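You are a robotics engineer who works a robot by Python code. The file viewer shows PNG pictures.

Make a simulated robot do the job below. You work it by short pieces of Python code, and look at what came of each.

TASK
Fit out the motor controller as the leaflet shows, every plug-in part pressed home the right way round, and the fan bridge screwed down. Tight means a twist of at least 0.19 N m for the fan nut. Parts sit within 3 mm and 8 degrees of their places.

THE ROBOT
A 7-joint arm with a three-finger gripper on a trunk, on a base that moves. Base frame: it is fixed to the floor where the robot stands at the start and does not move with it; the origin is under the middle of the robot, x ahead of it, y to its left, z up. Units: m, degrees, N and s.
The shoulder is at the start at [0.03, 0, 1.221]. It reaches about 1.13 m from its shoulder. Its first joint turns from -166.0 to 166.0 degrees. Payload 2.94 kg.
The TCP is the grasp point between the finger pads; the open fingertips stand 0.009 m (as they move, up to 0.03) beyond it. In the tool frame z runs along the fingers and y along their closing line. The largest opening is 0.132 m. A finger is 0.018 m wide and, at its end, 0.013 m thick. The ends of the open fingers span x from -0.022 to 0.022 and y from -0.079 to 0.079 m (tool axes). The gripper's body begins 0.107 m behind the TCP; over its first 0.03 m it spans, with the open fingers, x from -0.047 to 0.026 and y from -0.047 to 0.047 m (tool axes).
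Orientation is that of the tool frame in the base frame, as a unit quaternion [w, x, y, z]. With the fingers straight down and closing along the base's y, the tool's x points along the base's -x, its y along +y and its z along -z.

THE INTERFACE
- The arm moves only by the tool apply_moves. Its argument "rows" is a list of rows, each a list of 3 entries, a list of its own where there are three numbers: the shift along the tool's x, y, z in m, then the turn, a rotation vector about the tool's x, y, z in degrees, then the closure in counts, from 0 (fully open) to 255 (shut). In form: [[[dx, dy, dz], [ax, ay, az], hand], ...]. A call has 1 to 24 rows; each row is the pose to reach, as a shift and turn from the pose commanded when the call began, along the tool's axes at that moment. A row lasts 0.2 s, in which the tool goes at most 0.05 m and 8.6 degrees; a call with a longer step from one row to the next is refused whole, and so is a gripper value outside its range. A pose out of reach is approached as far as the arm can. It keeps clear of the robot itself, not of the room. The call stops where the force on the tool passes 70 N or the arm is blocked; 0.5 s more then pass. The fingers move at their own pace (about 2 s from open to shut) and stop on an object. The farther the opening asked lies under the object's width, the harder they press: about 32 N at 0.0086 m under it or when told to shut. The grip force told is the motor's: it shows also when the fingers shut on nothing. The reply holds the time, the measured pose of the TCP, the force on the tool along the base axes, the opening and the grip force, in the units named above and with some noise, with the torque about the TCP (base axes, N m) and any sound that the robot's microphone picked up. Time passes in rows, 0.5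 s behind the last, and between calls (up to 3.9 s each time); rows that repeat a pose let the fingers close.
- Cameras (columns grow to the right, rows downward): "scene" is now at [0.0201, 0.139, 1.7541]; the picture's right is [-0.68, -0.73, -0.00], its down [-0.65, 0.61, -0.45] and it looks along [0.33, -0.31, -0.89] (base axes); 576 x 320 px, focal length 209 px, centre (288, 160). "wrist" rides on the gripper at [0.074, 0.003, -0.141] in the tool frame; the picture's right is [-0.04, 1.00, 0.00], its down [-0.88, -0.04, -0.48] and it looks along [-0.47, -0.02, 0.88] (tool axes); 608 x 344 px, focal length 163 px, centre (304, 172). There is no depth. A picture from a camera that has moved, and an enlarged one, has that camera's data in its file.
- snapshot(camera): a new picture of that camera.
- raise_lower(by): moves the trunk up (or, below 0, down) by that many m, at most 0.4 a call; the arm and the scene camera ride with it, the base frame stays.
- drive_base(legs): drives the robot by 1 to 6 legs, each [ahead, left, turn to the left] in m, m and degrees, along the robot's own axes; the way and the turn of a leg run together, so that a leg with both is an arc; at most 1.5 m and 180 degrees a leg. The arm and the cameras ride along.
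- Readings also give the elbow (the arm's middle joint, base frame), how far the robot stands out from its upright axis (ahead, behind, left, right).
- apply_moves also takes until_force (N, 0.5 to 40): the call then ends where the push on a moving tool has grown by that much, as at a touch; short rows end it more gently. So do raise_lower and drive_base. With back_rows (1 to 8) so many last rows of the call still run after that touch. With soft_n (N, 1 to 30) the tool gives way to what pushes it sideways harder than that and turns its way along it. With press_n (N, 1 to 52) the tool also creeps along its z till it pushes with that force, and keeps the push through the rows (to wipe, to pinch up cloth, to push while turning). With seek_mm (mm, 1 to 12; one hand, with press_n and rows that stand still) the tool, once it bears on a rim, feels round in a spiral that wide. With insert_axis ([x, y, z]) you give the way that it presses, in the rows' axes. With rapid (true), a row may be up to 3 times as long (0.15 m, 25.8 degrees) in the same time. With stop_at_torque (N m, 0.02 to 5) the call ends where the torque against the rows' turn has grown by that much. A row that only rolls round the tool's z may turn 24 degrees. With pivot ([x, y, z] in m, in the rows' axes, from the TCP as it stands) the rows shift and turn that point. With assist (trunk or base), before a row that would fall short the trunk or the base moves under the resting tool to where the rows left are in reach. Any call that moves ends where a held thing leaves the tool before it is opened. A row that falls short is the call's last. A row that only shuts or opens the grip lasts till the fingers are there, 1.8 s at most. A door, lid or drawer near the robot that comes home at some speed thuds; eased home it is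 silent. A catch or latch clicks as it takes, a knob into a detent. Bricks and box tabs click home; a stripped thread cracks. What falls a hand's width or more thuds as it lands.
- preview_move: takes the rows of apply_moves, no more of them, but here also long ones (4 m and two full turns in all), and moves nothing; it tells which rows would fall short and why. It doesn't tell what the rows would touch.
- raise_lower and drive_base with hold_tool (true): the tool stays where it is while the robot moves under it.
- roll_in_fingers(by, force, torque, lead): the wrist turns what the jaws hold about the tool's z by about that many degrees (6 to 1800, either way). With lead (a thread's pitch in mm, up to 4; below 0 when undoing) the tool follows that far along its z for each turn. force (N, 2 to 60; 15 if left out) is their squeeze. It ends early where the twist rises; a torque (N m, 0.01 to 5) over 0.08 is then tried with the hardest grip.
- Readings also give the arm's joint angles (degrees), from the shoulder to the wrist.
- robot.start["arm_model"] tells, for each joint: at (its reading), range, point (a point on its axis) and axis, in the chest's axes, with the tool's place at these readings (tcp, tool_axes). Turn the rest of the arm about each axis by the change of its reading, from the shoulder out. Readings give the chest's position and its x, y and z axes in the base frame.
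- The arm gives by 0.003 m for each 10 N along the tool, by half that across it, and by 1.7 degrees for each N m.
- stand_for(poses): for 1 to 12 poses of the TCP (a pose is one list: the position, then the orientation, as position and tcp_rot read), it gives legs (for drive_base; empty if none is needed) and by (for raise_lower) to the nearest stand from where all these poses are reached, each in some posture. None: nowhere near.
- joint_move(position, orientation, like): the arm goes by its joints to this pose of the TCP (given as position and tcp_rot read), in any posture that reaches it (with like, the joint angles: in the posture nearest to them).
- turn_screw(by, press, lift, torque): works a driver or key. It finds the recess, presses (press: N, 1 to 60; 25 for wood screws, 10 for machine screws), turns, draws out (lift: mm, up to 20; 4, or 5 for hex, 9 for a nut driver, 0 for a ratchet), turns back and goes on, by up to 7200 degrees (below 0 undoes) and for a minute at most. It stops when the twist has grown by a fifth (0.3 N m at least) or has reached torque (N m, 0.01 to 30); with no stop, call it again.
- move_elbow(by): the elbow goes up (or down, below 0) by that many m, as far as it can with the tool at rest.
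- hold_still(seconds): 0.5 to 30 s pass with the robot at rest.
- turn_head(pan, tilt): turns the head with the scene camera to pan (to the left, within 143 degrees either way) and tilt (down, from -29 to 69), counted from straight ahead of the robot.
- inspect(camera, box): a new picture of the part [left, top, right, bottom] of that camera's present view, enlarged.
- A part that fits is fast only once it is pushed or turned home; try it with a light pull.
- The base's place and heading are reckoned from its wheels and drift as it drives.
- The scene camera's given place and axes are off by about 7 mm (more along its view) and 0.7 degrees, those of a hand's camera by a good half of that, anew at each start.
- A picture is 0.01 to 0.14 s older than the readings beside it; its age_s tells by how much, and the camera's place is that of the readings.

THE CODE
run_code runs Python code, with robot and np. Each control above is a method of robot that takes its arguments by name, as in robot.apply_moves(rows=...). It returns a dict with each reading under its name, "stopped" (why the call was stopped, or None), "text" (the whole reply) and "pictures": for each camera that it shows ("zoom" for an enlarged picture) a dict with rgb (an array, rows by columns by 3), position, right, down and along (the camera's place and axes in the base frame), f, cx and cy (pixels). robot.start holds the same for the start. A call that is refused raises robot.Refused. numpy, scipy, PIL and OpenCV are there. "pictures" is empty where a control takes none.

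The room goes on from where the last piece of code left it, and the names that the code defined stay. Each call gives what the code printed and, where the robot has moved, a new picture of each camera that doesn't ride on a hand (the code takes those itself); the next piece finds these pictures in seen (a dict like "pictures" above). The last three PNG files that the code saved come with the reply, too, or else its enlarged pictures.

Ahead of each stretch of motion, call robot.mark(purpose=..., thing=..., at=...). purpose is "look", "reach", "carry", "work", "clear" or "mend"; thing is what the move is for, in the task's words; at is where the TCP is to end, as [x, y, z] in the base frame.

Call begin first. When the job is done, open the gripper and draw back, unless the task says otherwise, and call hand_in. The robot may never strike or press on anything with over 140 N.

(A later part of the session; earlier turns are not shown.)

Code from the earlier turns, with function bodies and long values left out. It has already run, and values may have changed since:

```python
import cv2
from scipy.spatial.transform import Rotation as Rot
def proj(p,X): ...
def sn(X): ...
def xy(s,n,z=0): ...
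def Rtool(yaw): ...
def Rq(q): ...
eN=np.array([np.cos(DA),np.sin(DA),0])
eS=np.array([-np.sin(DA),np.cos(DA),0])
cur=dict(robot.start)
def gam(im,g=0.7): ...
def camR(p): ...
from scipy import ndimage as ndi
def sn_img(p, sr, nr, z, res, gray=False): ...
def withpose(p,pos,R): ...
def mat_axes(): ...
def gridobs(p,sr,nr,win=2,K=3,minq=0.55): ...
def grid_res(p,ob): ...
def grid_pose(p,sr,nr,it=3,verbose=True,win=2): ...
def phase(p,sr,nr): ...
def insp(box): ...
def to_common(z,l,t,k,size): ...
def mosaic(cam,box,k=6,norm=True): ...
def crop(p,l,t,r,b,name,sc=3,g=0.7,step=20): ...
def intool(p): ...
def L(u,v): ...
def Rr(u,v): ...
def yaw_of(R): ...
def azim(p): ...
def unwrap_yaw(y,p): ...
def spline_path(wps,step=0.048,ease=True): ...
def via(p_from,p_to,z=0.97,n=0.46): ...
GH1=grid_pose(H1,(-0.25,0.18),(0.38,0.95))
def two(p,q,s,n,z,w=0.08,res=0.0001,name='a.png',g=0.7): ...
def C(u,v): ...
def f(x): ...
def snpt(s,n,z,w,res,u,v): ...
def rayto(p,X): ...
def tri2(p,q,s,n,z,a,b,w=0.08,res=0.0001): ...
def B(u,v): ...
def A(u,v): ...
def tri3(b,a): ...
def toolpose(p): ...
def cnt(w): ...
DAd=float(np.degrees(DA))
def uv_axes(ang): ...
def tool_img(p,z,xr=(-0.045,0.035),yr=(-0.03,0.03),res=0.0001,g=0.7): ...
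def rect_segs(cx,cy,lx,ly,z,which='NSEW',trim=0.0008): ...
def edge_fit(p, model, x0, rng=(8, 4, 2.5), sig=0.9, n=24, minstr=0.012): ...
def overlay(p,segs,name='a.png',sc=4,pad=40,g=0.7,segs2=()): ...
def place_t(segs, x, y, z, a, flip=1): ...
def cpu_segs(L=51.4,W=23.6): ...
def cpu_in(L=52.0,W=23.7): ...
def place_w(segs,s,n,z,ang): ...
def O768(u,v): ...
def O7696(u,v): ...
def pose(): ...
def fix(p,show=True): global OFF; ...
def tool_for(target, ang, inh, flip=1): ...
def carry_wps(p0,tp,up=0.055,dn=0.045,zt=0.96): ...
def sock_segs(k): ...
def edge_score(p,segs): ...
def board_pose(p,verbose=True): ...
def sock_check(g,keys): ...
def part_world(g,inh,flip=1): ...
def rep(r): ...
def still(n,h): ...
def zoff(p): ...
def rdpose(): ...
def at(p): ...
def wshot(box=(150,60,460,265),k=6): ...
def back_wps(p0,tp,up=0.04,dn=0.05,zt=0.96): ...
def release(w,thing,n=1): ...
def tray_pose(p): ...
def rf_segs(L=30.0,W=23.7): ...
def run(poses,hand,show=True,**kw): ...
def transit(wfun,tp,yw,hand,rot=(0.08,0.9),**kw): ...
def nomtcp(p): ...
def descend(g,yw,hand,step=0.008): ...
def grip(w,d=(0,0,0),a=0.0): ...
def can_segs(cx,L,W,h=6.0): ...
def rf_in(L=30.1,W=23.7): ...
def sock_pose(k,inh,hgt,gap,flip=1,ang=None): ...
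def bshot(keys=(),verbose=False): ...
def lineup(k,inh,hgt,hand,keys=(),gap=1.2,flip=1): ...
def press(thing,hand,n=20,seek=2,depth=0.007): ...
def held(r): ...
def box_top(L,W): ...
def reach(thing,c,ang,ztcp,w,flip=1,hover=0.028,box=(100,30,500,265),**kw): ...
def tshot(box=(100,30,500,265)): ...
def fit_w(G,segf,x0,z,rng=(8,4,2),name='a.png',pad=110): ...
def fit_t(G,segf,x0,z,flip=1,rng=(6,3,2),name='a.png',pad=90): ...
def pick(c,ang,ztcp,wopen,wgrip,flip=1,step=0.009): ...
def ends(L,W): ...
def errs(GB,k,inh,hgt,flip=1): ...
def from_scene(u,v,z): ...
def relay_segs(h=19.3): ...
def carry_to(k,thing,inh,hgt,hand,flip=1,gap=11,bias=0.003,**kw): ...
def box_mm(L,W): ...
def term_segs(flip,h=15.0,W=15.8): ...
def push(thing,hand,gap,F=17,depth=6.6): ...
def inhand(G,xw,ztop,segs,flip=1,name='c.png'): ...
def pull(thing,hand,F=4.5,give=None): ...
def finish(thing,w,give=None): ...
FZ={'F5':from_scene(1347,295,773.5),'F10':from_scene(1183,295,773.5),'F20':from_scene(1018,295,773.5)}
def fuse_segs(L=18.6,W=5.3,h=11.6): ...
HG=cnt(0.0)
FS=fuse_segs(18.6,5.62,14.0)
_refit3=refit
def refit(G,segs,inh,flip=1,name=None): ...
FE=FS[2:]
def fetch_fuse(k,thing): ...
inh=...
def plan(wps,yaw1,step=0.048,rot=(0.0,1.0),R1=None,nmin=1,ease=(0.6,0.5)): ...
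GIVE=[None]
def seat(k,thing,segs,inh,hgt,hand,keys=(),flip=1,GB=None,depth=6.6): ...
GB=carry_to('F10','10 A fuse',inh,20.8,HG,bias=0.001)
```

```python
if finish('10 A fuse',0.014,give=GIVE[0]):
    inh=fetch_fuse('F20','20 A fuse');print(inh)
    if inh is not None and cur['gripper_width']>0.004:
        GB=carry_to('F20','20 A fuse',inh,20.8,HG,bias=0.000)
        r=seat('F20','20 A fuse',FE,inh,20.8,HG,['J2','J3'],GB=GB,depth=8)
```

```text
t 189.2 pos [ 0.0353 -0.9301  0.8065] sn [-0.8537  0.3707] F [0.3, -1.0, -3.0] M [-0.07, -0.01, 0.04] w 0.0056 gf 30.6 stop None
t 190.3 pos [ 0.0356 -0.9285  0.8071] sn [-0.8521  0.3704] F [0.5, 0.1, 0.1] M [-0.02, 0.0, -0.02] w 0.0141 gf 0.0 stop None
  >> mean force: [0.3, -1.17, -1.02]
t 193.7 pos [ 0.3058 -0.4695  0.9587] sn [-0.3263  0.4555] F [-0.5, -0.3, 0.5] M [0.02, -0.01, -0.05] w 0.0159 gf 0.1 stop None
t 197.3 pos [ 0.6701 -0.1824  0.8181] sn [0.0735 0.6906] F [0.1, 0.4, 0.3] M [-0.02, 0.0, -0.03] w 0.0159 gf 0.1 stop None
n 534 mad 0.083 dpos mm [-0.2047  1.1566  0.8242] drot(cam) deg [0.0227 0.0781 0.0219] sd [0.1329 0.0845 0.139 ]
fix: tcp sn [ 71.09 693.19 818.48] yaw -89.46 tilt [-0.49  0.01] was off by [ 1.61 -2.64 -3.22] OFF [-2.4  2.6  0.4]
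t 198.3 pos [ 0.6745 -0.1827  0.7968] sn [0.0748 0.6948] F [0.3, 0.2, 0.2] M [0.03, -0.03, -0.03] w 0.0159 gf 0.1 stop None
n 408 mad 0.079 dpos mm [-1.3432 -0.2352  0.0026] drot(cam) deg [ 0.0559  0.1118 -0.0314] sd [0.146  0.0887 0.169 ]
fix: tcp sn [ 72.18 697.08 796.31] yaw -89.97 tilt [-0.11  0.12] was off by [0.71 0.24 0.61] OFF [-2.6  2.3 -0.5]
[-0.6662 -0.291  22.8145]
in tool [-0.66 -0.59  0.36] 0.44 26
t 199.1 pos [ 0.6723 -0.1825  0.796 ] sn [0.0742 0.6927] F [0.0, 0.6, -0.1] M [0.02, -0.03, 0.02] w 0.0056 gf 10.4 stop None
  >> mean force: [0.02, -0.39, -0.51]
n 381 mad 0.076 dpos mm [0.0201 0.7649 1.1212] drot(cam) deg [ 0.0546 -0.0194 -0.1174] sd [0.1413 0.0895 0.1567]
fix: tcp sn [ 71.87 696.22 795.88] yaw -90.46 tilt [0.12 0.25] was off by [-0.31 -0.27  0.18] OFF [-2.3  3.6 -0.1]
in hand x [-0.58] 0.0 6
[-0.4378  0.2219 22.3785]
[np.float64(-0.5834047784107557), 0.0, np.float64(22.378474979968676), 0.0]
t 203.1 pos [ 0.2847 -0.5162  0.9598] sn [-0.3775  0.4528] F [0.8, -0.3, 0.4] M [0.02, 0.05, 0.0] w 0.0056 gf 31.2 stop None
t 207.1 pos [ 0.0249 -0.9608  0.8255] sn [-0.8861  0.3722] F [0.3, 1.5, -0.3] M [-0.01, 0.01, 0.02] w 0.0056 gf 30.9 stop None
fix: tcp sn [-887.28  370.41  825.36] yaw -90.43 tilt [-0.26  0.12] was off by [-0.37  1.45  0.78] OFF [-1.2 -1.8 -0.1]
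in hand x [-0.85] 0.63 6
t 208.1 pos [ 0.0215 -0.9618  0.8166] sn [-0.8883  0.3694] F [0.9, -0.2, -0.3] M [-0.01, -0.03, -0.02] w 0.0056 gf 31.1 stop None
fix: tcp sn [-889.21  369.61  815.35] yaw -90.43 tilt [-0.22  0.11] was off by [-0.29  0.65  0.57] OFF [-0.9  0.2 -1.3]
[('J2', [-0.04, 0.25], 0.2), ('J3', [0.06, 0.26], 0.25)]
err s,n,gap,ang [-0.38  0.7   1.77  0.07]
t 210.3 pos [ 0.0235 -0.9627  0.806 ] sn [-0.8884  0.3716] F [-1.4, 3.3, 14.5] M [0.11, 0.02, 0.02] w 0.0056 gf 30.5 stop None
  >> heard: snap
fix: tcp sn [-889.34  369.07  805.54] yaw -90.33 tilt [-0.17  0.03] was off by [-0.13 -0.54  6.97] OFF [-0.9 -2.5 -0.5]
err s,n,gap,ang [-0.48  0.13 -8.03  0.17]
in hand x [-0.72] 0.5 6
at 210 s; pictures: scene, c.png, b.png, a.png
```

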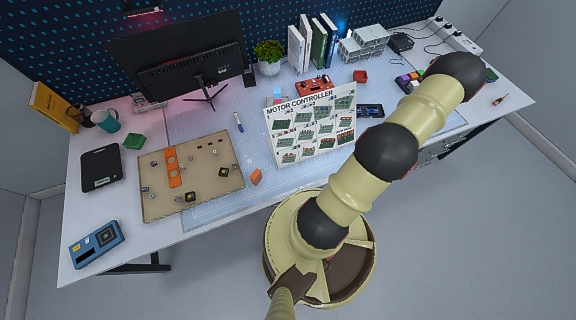

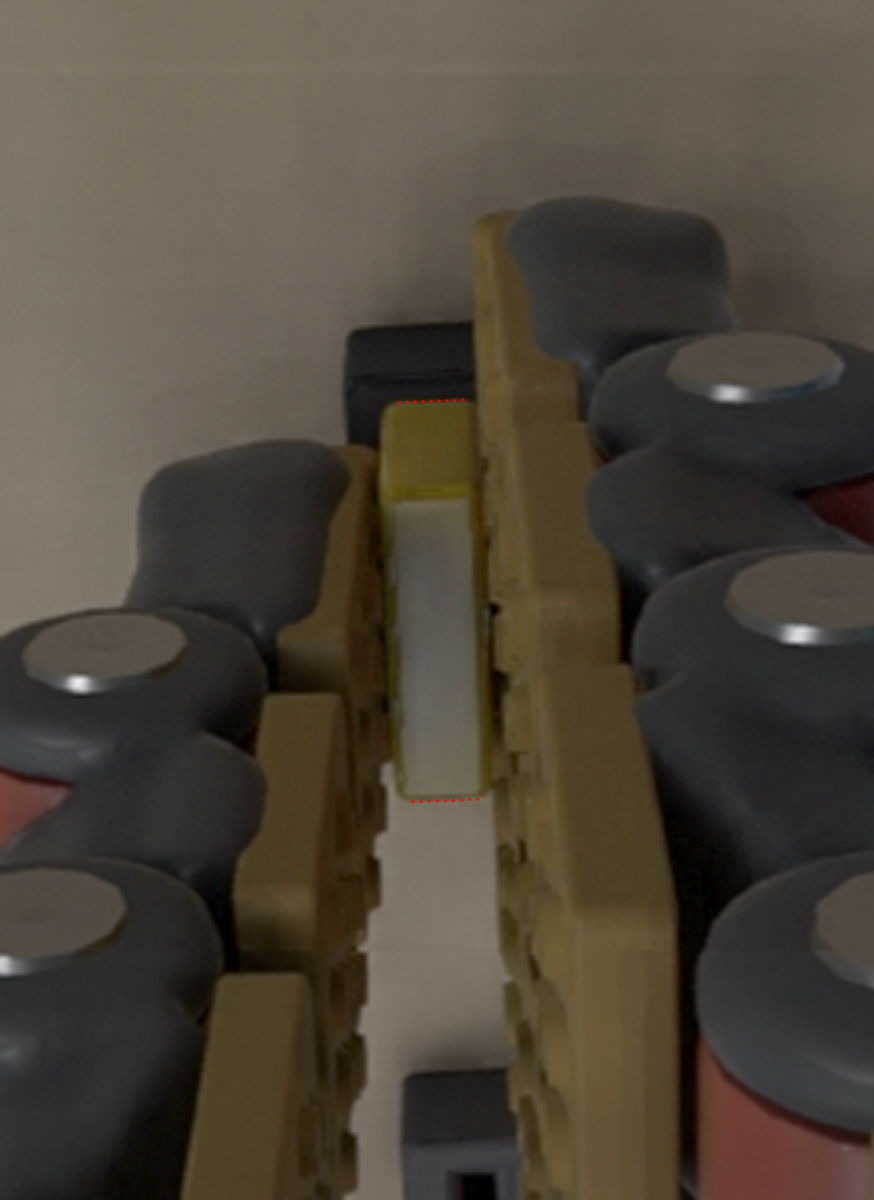

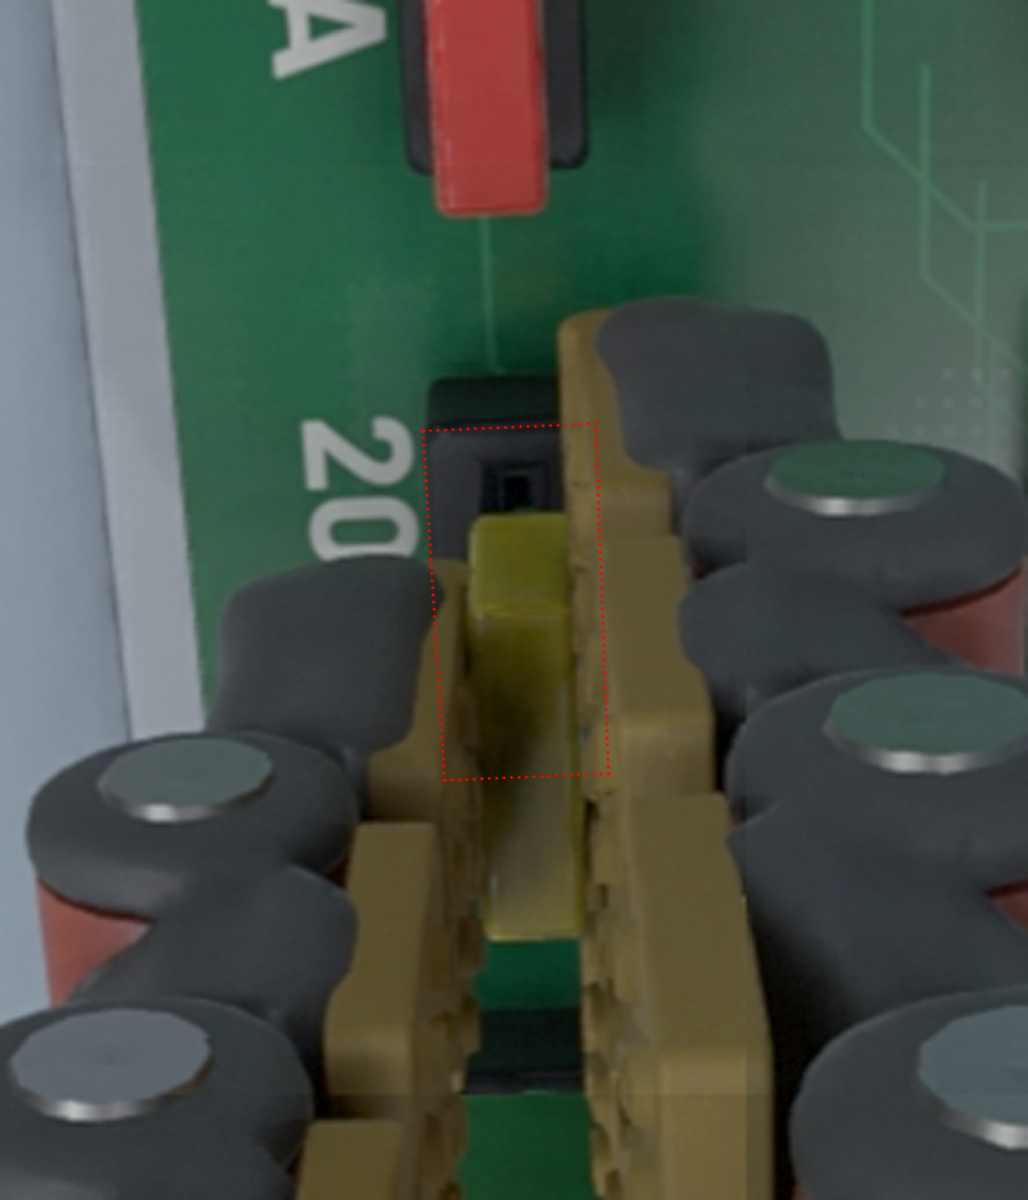

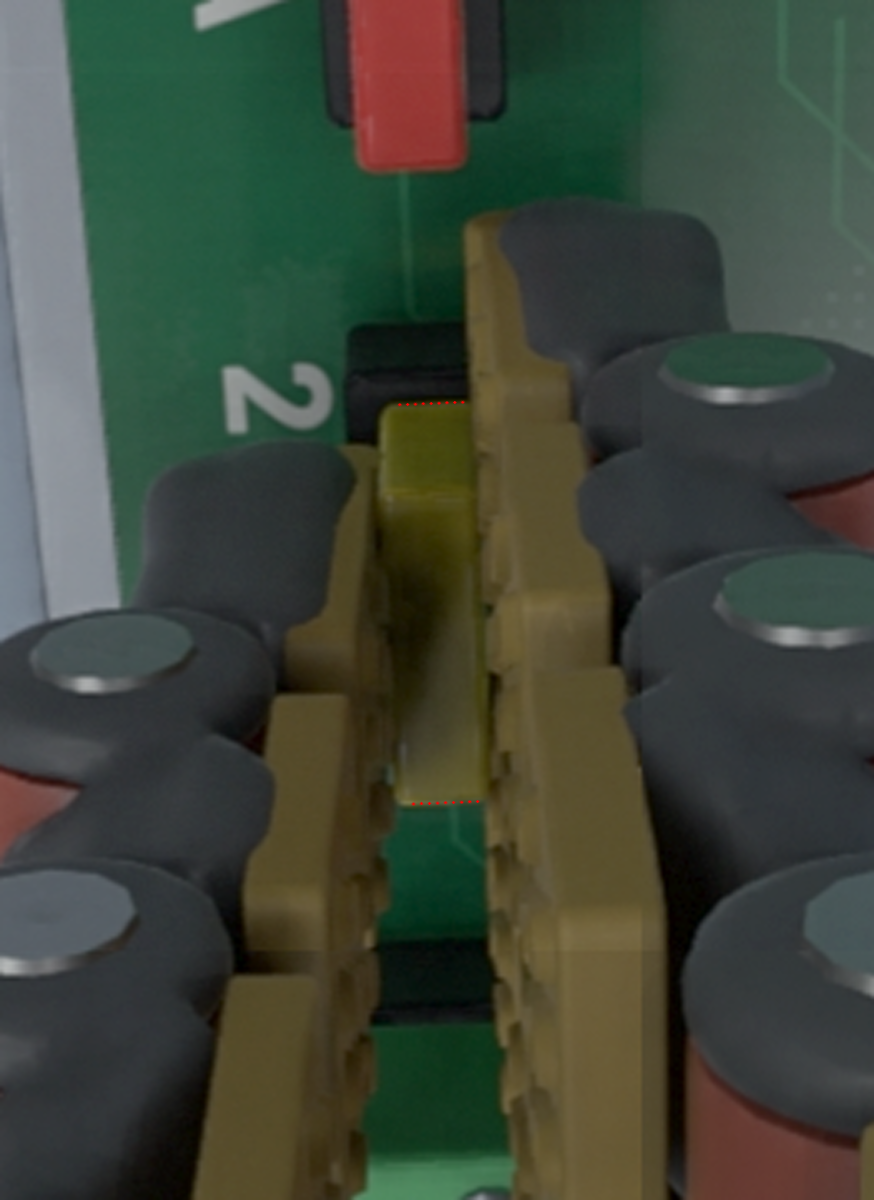

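```python
if finish('20 A fuse',0.014,give=GIVE[0]):
    G=reach('red driver',(-60.5,521.0),180,798.5,0.026,flip=-1,hover=0.024)
    two(G,GH1,-0.0605,0.525,0.7623,w=0.06,res=0.000075,name='a.png')
    crop(G,1050,500,1450,900,'b.png',3)
```

```text
t 211.0 pos [ 0.0234 -0.9629  0.806 ] sn [-0.8886  0.3716] F [-0.2, 0.1, -3.6] M [0.02, 0.02, -0.03] w 0.0056 gf 31.1 stop None
t 212.1 pos [ 0.0226 -0.9629  0.8082] sn [-0.8889  0.3708] F [-1.0, 1.0, 0.2] M [-0.01, 0.0, 0.01] w 0.0142 gf 0.0 stop None
  >> mean force: [0.08, -0.17, -1.75]
t 218.0 pos [ 0.4568 -0.2434  0.8223] sn [-0.0608  0.514 ] F [-0.4, 0.3, -0.7] M [0.0, 0.01, -0.03] w 0.026 gf 0.1 stop None
n 617 mad 0.077 dpos mm [-0.1405  1.0662  1.1661] drot(cam) deg [ 0.0396  0.1952 -0.0935] sd [0.1062 0.0918 0.0627]
fix: tcp sn [-62.2  517.41 822.14] yaw -89.87 tilt [-0.25 -0.06] was off by [ 0.3  -2.59 -2.36] OFF [-1.4  3.4 -0.2]
at 218 s; pictures: scene, a.png, b.png
```

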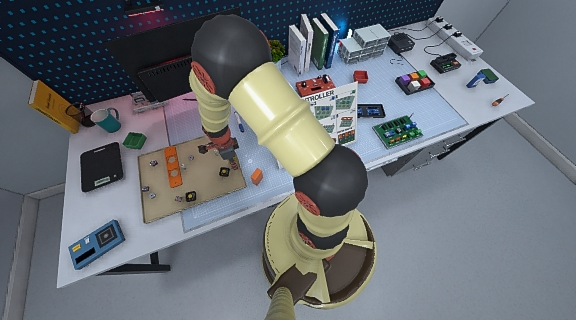

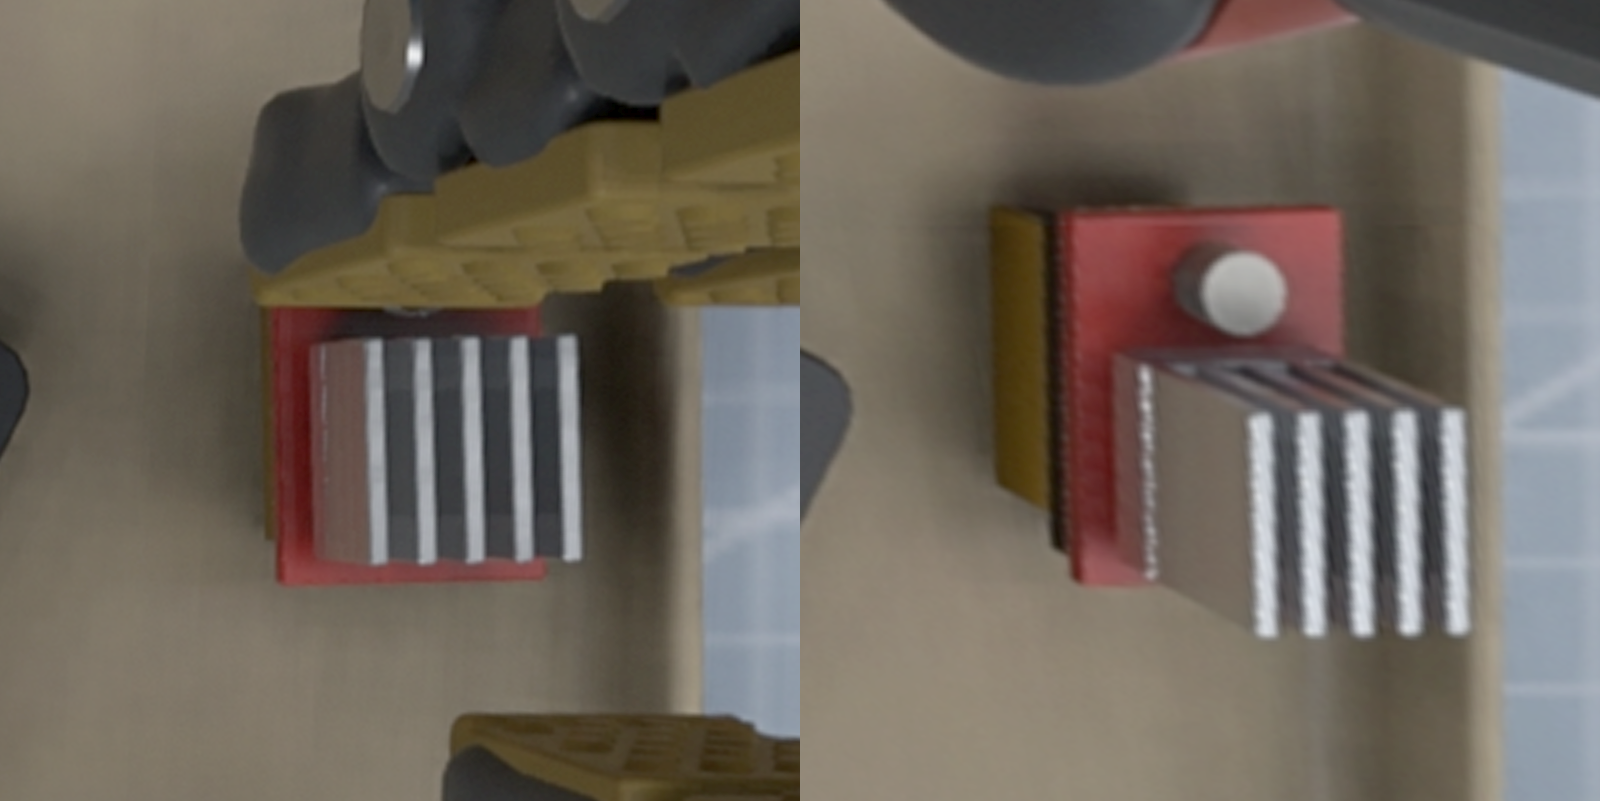

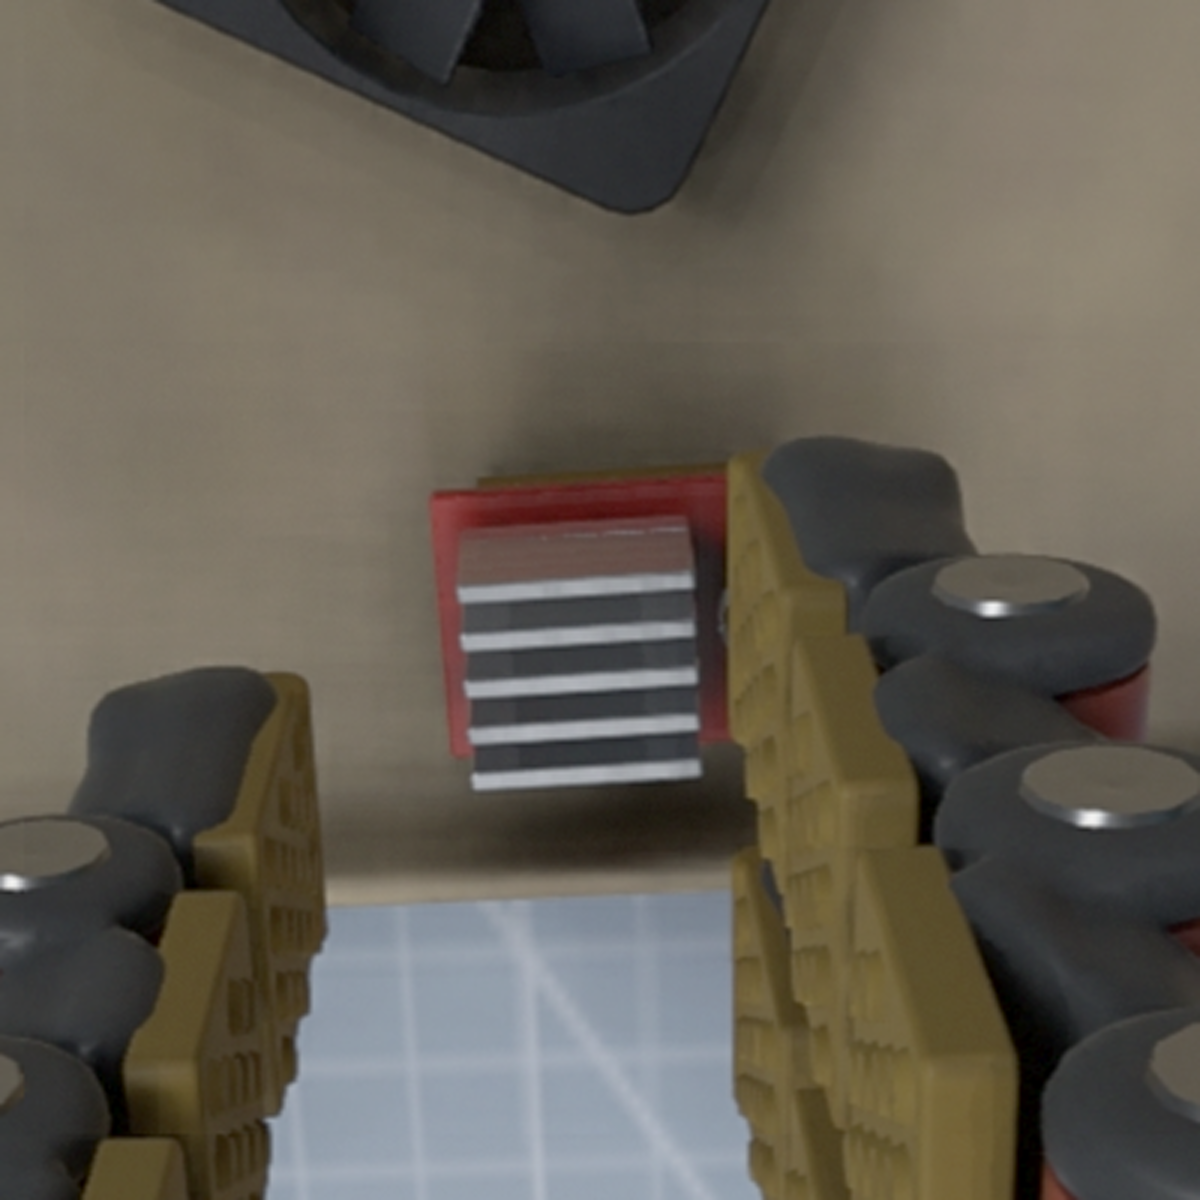

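```python
P=[tri2(G,GH1,-0.0605,0.525,0.7623,a,b,w=0.06,res=0.000075) for a,b in [((366,339),(1249,413)),((578,335),(1464,409)),((581,560),(1470,635)),((370,564),(1255,638)),((281,583),(1077,583))]]
for p in P: print(p)
print(np.mean([p[0] for p in P[:4]],0))
```

```text
(array([-53.6594, 528.9751, 774.2766]), np.float64(0.13))
(array([-68.544 , 529.3217, 774.5972]), np.float64(0.03))
(array([-68.5695, 513.4939, 775.0184]), np.float64(0.04))
(array([-53.8518, 513.1169, 774.5339]), np.float64(0.14))
(array([-51.6172, 511.1881, 761.9722]), np.float64(0.09))
[-61.1562 521.2269 774.6065]
at 218 s; pictures: none, as the robot has not moved
```

```python
from scipy.optimize import minimize
FU=np.arange(-2,3)*0.00345
def fin_pts():
    vs=np.linspace(-0.0074,0.0074,13)
    on=np.array([[u+d,v,0] for u in FU for d in(-0.00025,0.00025) for v in vs]+[[u,v,0] for u in FU for v in(-0.0077,0.0077)]*6)
    off=np.array([[u+d,v,0] for u in FU for d in(-0.00095,0.00095) for v in vs]+[[u,v,0] for u in FU for v in(-0.0083,0.0083)]*6)
    return on,off
FON,FOFF=fin_pts()
def fins_fit(p,placef,x0,rng=(2.0,2.0,3.0)):
    g=cv2.GaussianBlur(np.log(np.asarray(p['rgb']).astype(np.float32).mean(2)+20),(0,0),0.8)
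    def sc(x):
        a,b=placef([FON,FOFF],x);qa=proj(p,a)-.5;qb=proj(p,b)-.5
        return -(ndi.map_coordinates(g,qa[:,::-1].T,order=1).mean()-ndi.map_coordinates(g,qb[:,::-1].T,order=1).mean())
    best=min(((sc(np.array(x0)+[a,b,c]),a,b,c) for a in np.arange(-rng[0],rng[0]+.01,0.33) for b in np.arange(-rng[1],rng[1]+.01,0.33) for c in np.arange(-rng[2],rng[2]+.01,1.5)))
    x=np.array(x0)+best[1:];s=minimize(sc,x,method='Nelder-Mead',options=dict(initial_simplex=np.vstack([x,x+np.diag([.2,.2,.7])]),xatol=.01,fatol=1e-5))
    print('fins',np.round(s.x,2),round(-s.fun,3));return s.x
DS=[np.array([[u,-0.008,0],[u,0.008,0]]) for u in FU]+rect_segs(0,-0.004,0.020,0.028,-0.0124,trim=0)
def drv_w(G,x0,rng=(2,2,3),name='a.png'):
    x=fins_fit(G,lambda S,x:place_w(S,x[0],x[1],774.6,x[2]),x0,rng)
    if name: overlay(G,place_w(DS,x[0],x[1],774.6,x[2]),name,pad=90)
    return x
def drv_t(G,x0,z,flip,rng=(1,0.7,1.5),name='c.png'):
    T=intool(G);x=fins_fit(T,lambda S,x:place_t(S,x[0],x[1],z,x[2],flip),x0,rng)
    if name: overlay(T,place_t(DS,x[0],x[1],z,x[2],flip),name,pad=90)
    return x
def drv_pick(xw,flip):
    G=pick(xw[:2],xw[2],798.6,0.026,0.008,flip=flip,step=0.008)
    pt,Rt=toolpose(G);q=Rt.T@(xy(xw[0]*1e-3,xw[1]*1e-3,0.7746)-pt)*1e3;print('predicted',q)
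    x=drv_t(G,[q[0],0,0],q[2],flip)
    return [x[0],x[1],q[2],x[2]]
HG=cnt(0.008)
xw=drv_w(G,[-61.16,521.2,180.7])
hs=drv_pick(xw,-1);print(hs)
```

```text
fins [-61.19 521.23 181.25] 0.844
t 220.1 pos [ 0.4619 -0.2443  0.7992] sn [-0.0598  0.5191] F [0.5, 0.1, -0.8] M [0.01, 0.0, 0.0] w 0.0158 gf 25.6 stop None
  >> mean force: [0.11, 0.16, -0.09]
n 538 mad 0.076 dpos mm [-0.2769  1.5516  0.2982] drot(cam) deg [-0.0192  0.1701 -0.1149] sd [0.0994 0.0831 0.0574]
fix: tcp sn [-60.19 521.38 799.12] yaw -88.88 tilt [-0.15 -0.13] was off by [1.01 0.15 0.52] OFF [-0.4  2.3 -0.1]
predicted [-0.9429 -0.1116 24.5246]
fins [-1.29 -0.14  0.44] 0.836
[np.float64(-1.2946938699149912), np.float64(-0.14222818457127154), np.float64(24.524561253014348), np.float64(0.43726783439180716)]
at 220 s; pictures: scene, a.png, c.png
```

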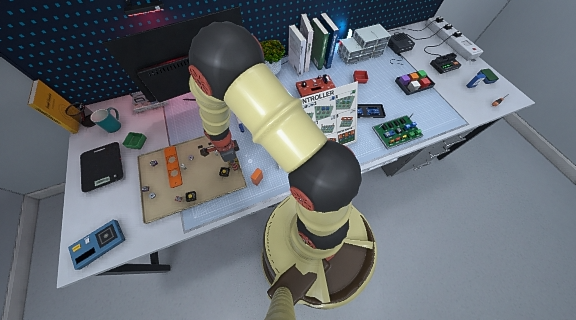

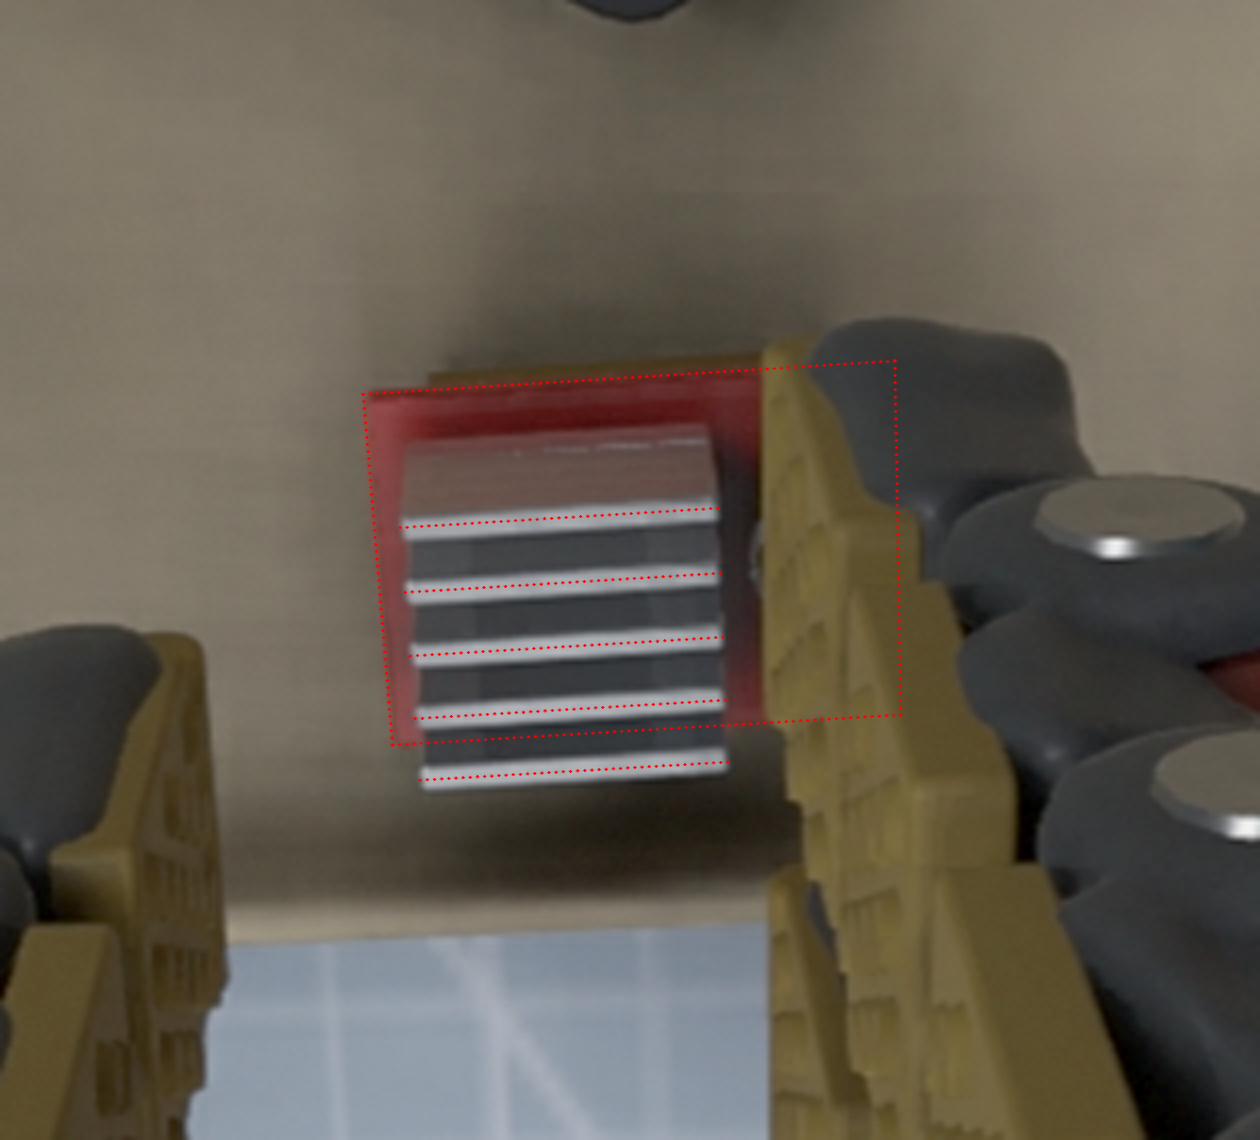

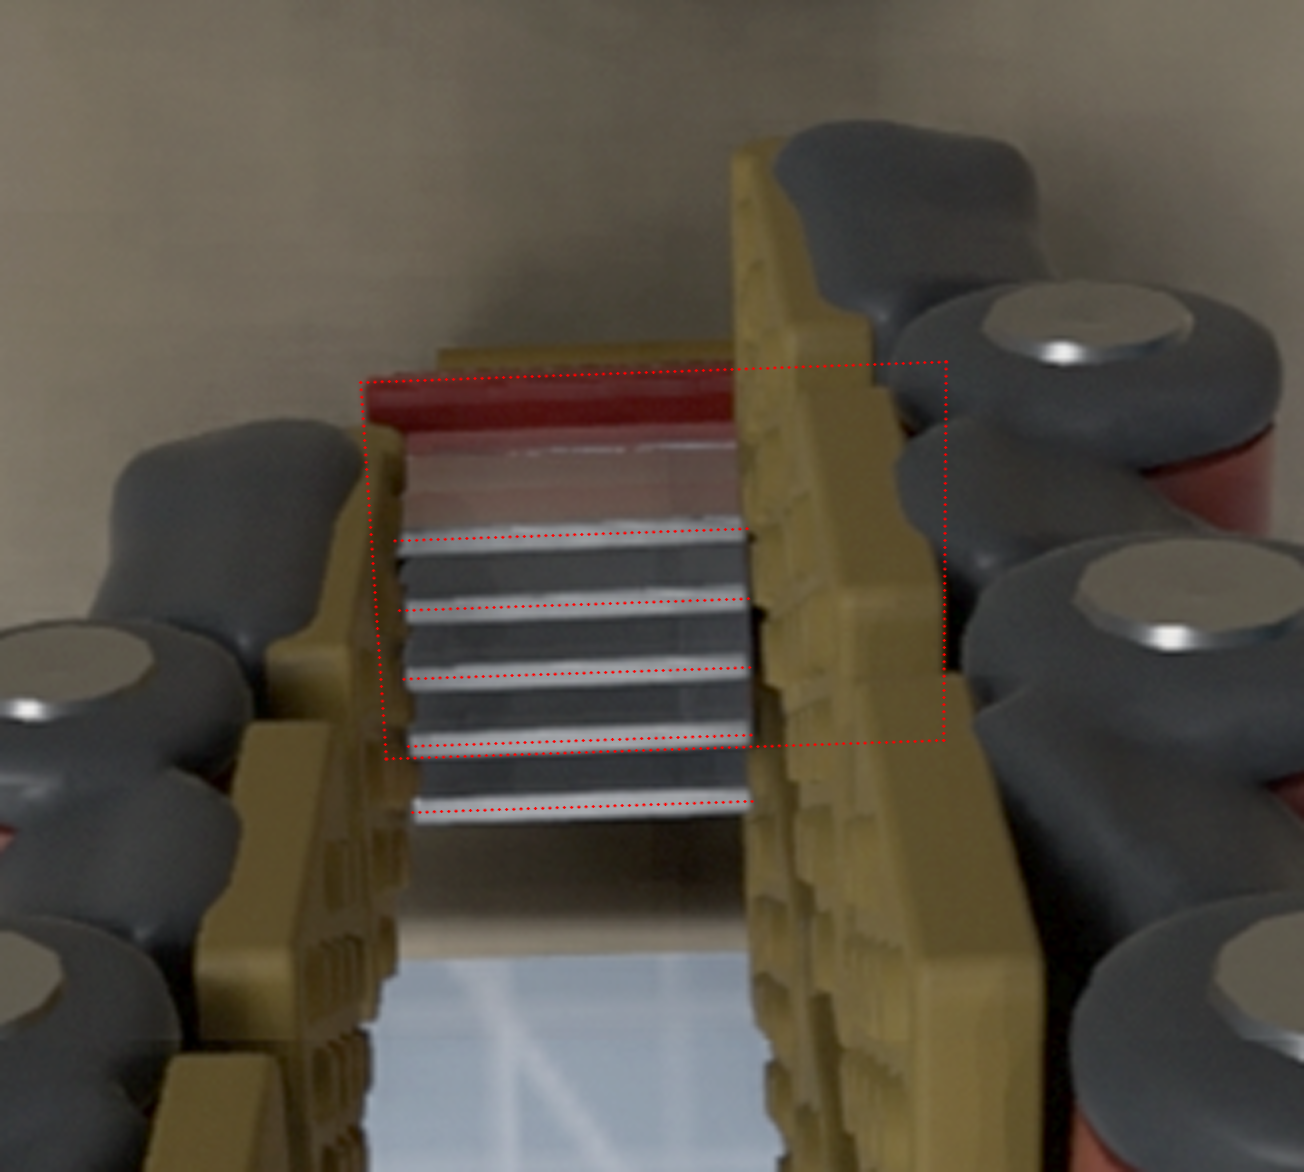

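```python
def drv_inh(hs,flip):
    c=place_t([np.array([[0,-0.004,0]])],*hs,flip)[0][0]*1e3;return [c[0],c[1],c[2],hs[3]]
def drv_place(k,thing,hs,flip,keys,sb=0.002):
    inh=drv_inh(hs,flip)
    tp,yw=sock_pose(k,inh,22.3,11,flip)
    robot.mark(purpose='carry',thing=thing,at=at(sock_pose(k,inh,22.3,1,flip)[0]))
    r=transit(carry_wps,tp+eS*sb,yw,HG);GB=bshot()
    x=drv_t(GB,[hs[0],hs[1],hs[3]],hs[2],flip)
    if np.hypot(x[0]-hs[0],x[1]-hs[1])>0.5: print('moved');return None
    GB,err=lineup(k,inh,22.3,HG,keys,flip=flip)
    overlay(GB,sock_segs(k),'b.png',pad=120)
    if np.hypot(err[0],err[1])>1.2: return None
    r=push(thing,HG,err[2],F=15,depth=6.4);zc=pose()[0][2];GB=bshot();GIVE[0]=None if r['stopped'] else pose()[0][2]-zc
    errs(GB,k,inh,22.3,flip);drv_t(GB,[hs[0],hs[1],hs[3]],hs[2],flip,name='a.png');return r
r=drv_place('J2','red driver',hs,-1,['J3'])
```

```text
t 223.7 pos [ 0.2496 -0.5917  0.9623] sn [-0.4606  0.4475] F [0.0, -0.1, -0.4] M [-0.04, 0.0, -0.04] w 0.0158 gf 25.9 stop None
t 227.9 pos [ 0.1166 -0.9886  0.8294] sn [-0.8787  0.4677] F [0.0, 0.4, -0.4] M [-0.02, 0.02, -0.02] w 0.0158 gf 25.5 stop None
fix: tcp sn [-880.05  465.85  830.24] yaw 90.04 tilt [-0.18  0.07] was off by [-1.52  2.15  2.02] OFF [-1.3 -1.9  0.8]
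fins [-1.41 -0.02  0.13] 0.746
t 229.0 pos [ 0.1123 -0.9872  0.8199] sn [-0.879   0.4632] F [-1.1, 0.3, 0.2] M [0.01, -0.01, 0.01] w 0.0158 gf 25.2 stop None
fix: tcp sn [-880.19  463.61  818.2 ] yaw 90.03 tilt [-0.09  0.02] was off by [ 0.34 -0.1  -0.22] OFF [-1.2  0.4 -1.7]
[('J3', [-0.0, 0.07], 0.5)]
err s,n,gap,ang [ 0.3  -0.1   0.98  0.09]
t 230.9 pos [ 0.1147 -0.989   0.8106] sn [-0.8798  0.4661] F [0.9, 3.4, 10.7] M [0.15, -0.05, -0.01] w 0.0158 gf 25.8 stop None
  >> heard: snap
fix: tcp sn [-880.41  464.04  810.54] yaw 90.01 tilt [ 0.12 -0.01] was off by [-0.22  0.43  6.72] OFF [-0.6 -2.1 -0.1]
err s,n,gap,ang [ 0.16  0.33 -6.68  0.07]
fins [-1.42 -0.01  0.21] 0.976
at 231 s; pictures: scene, c.png, b.png, a.png
```

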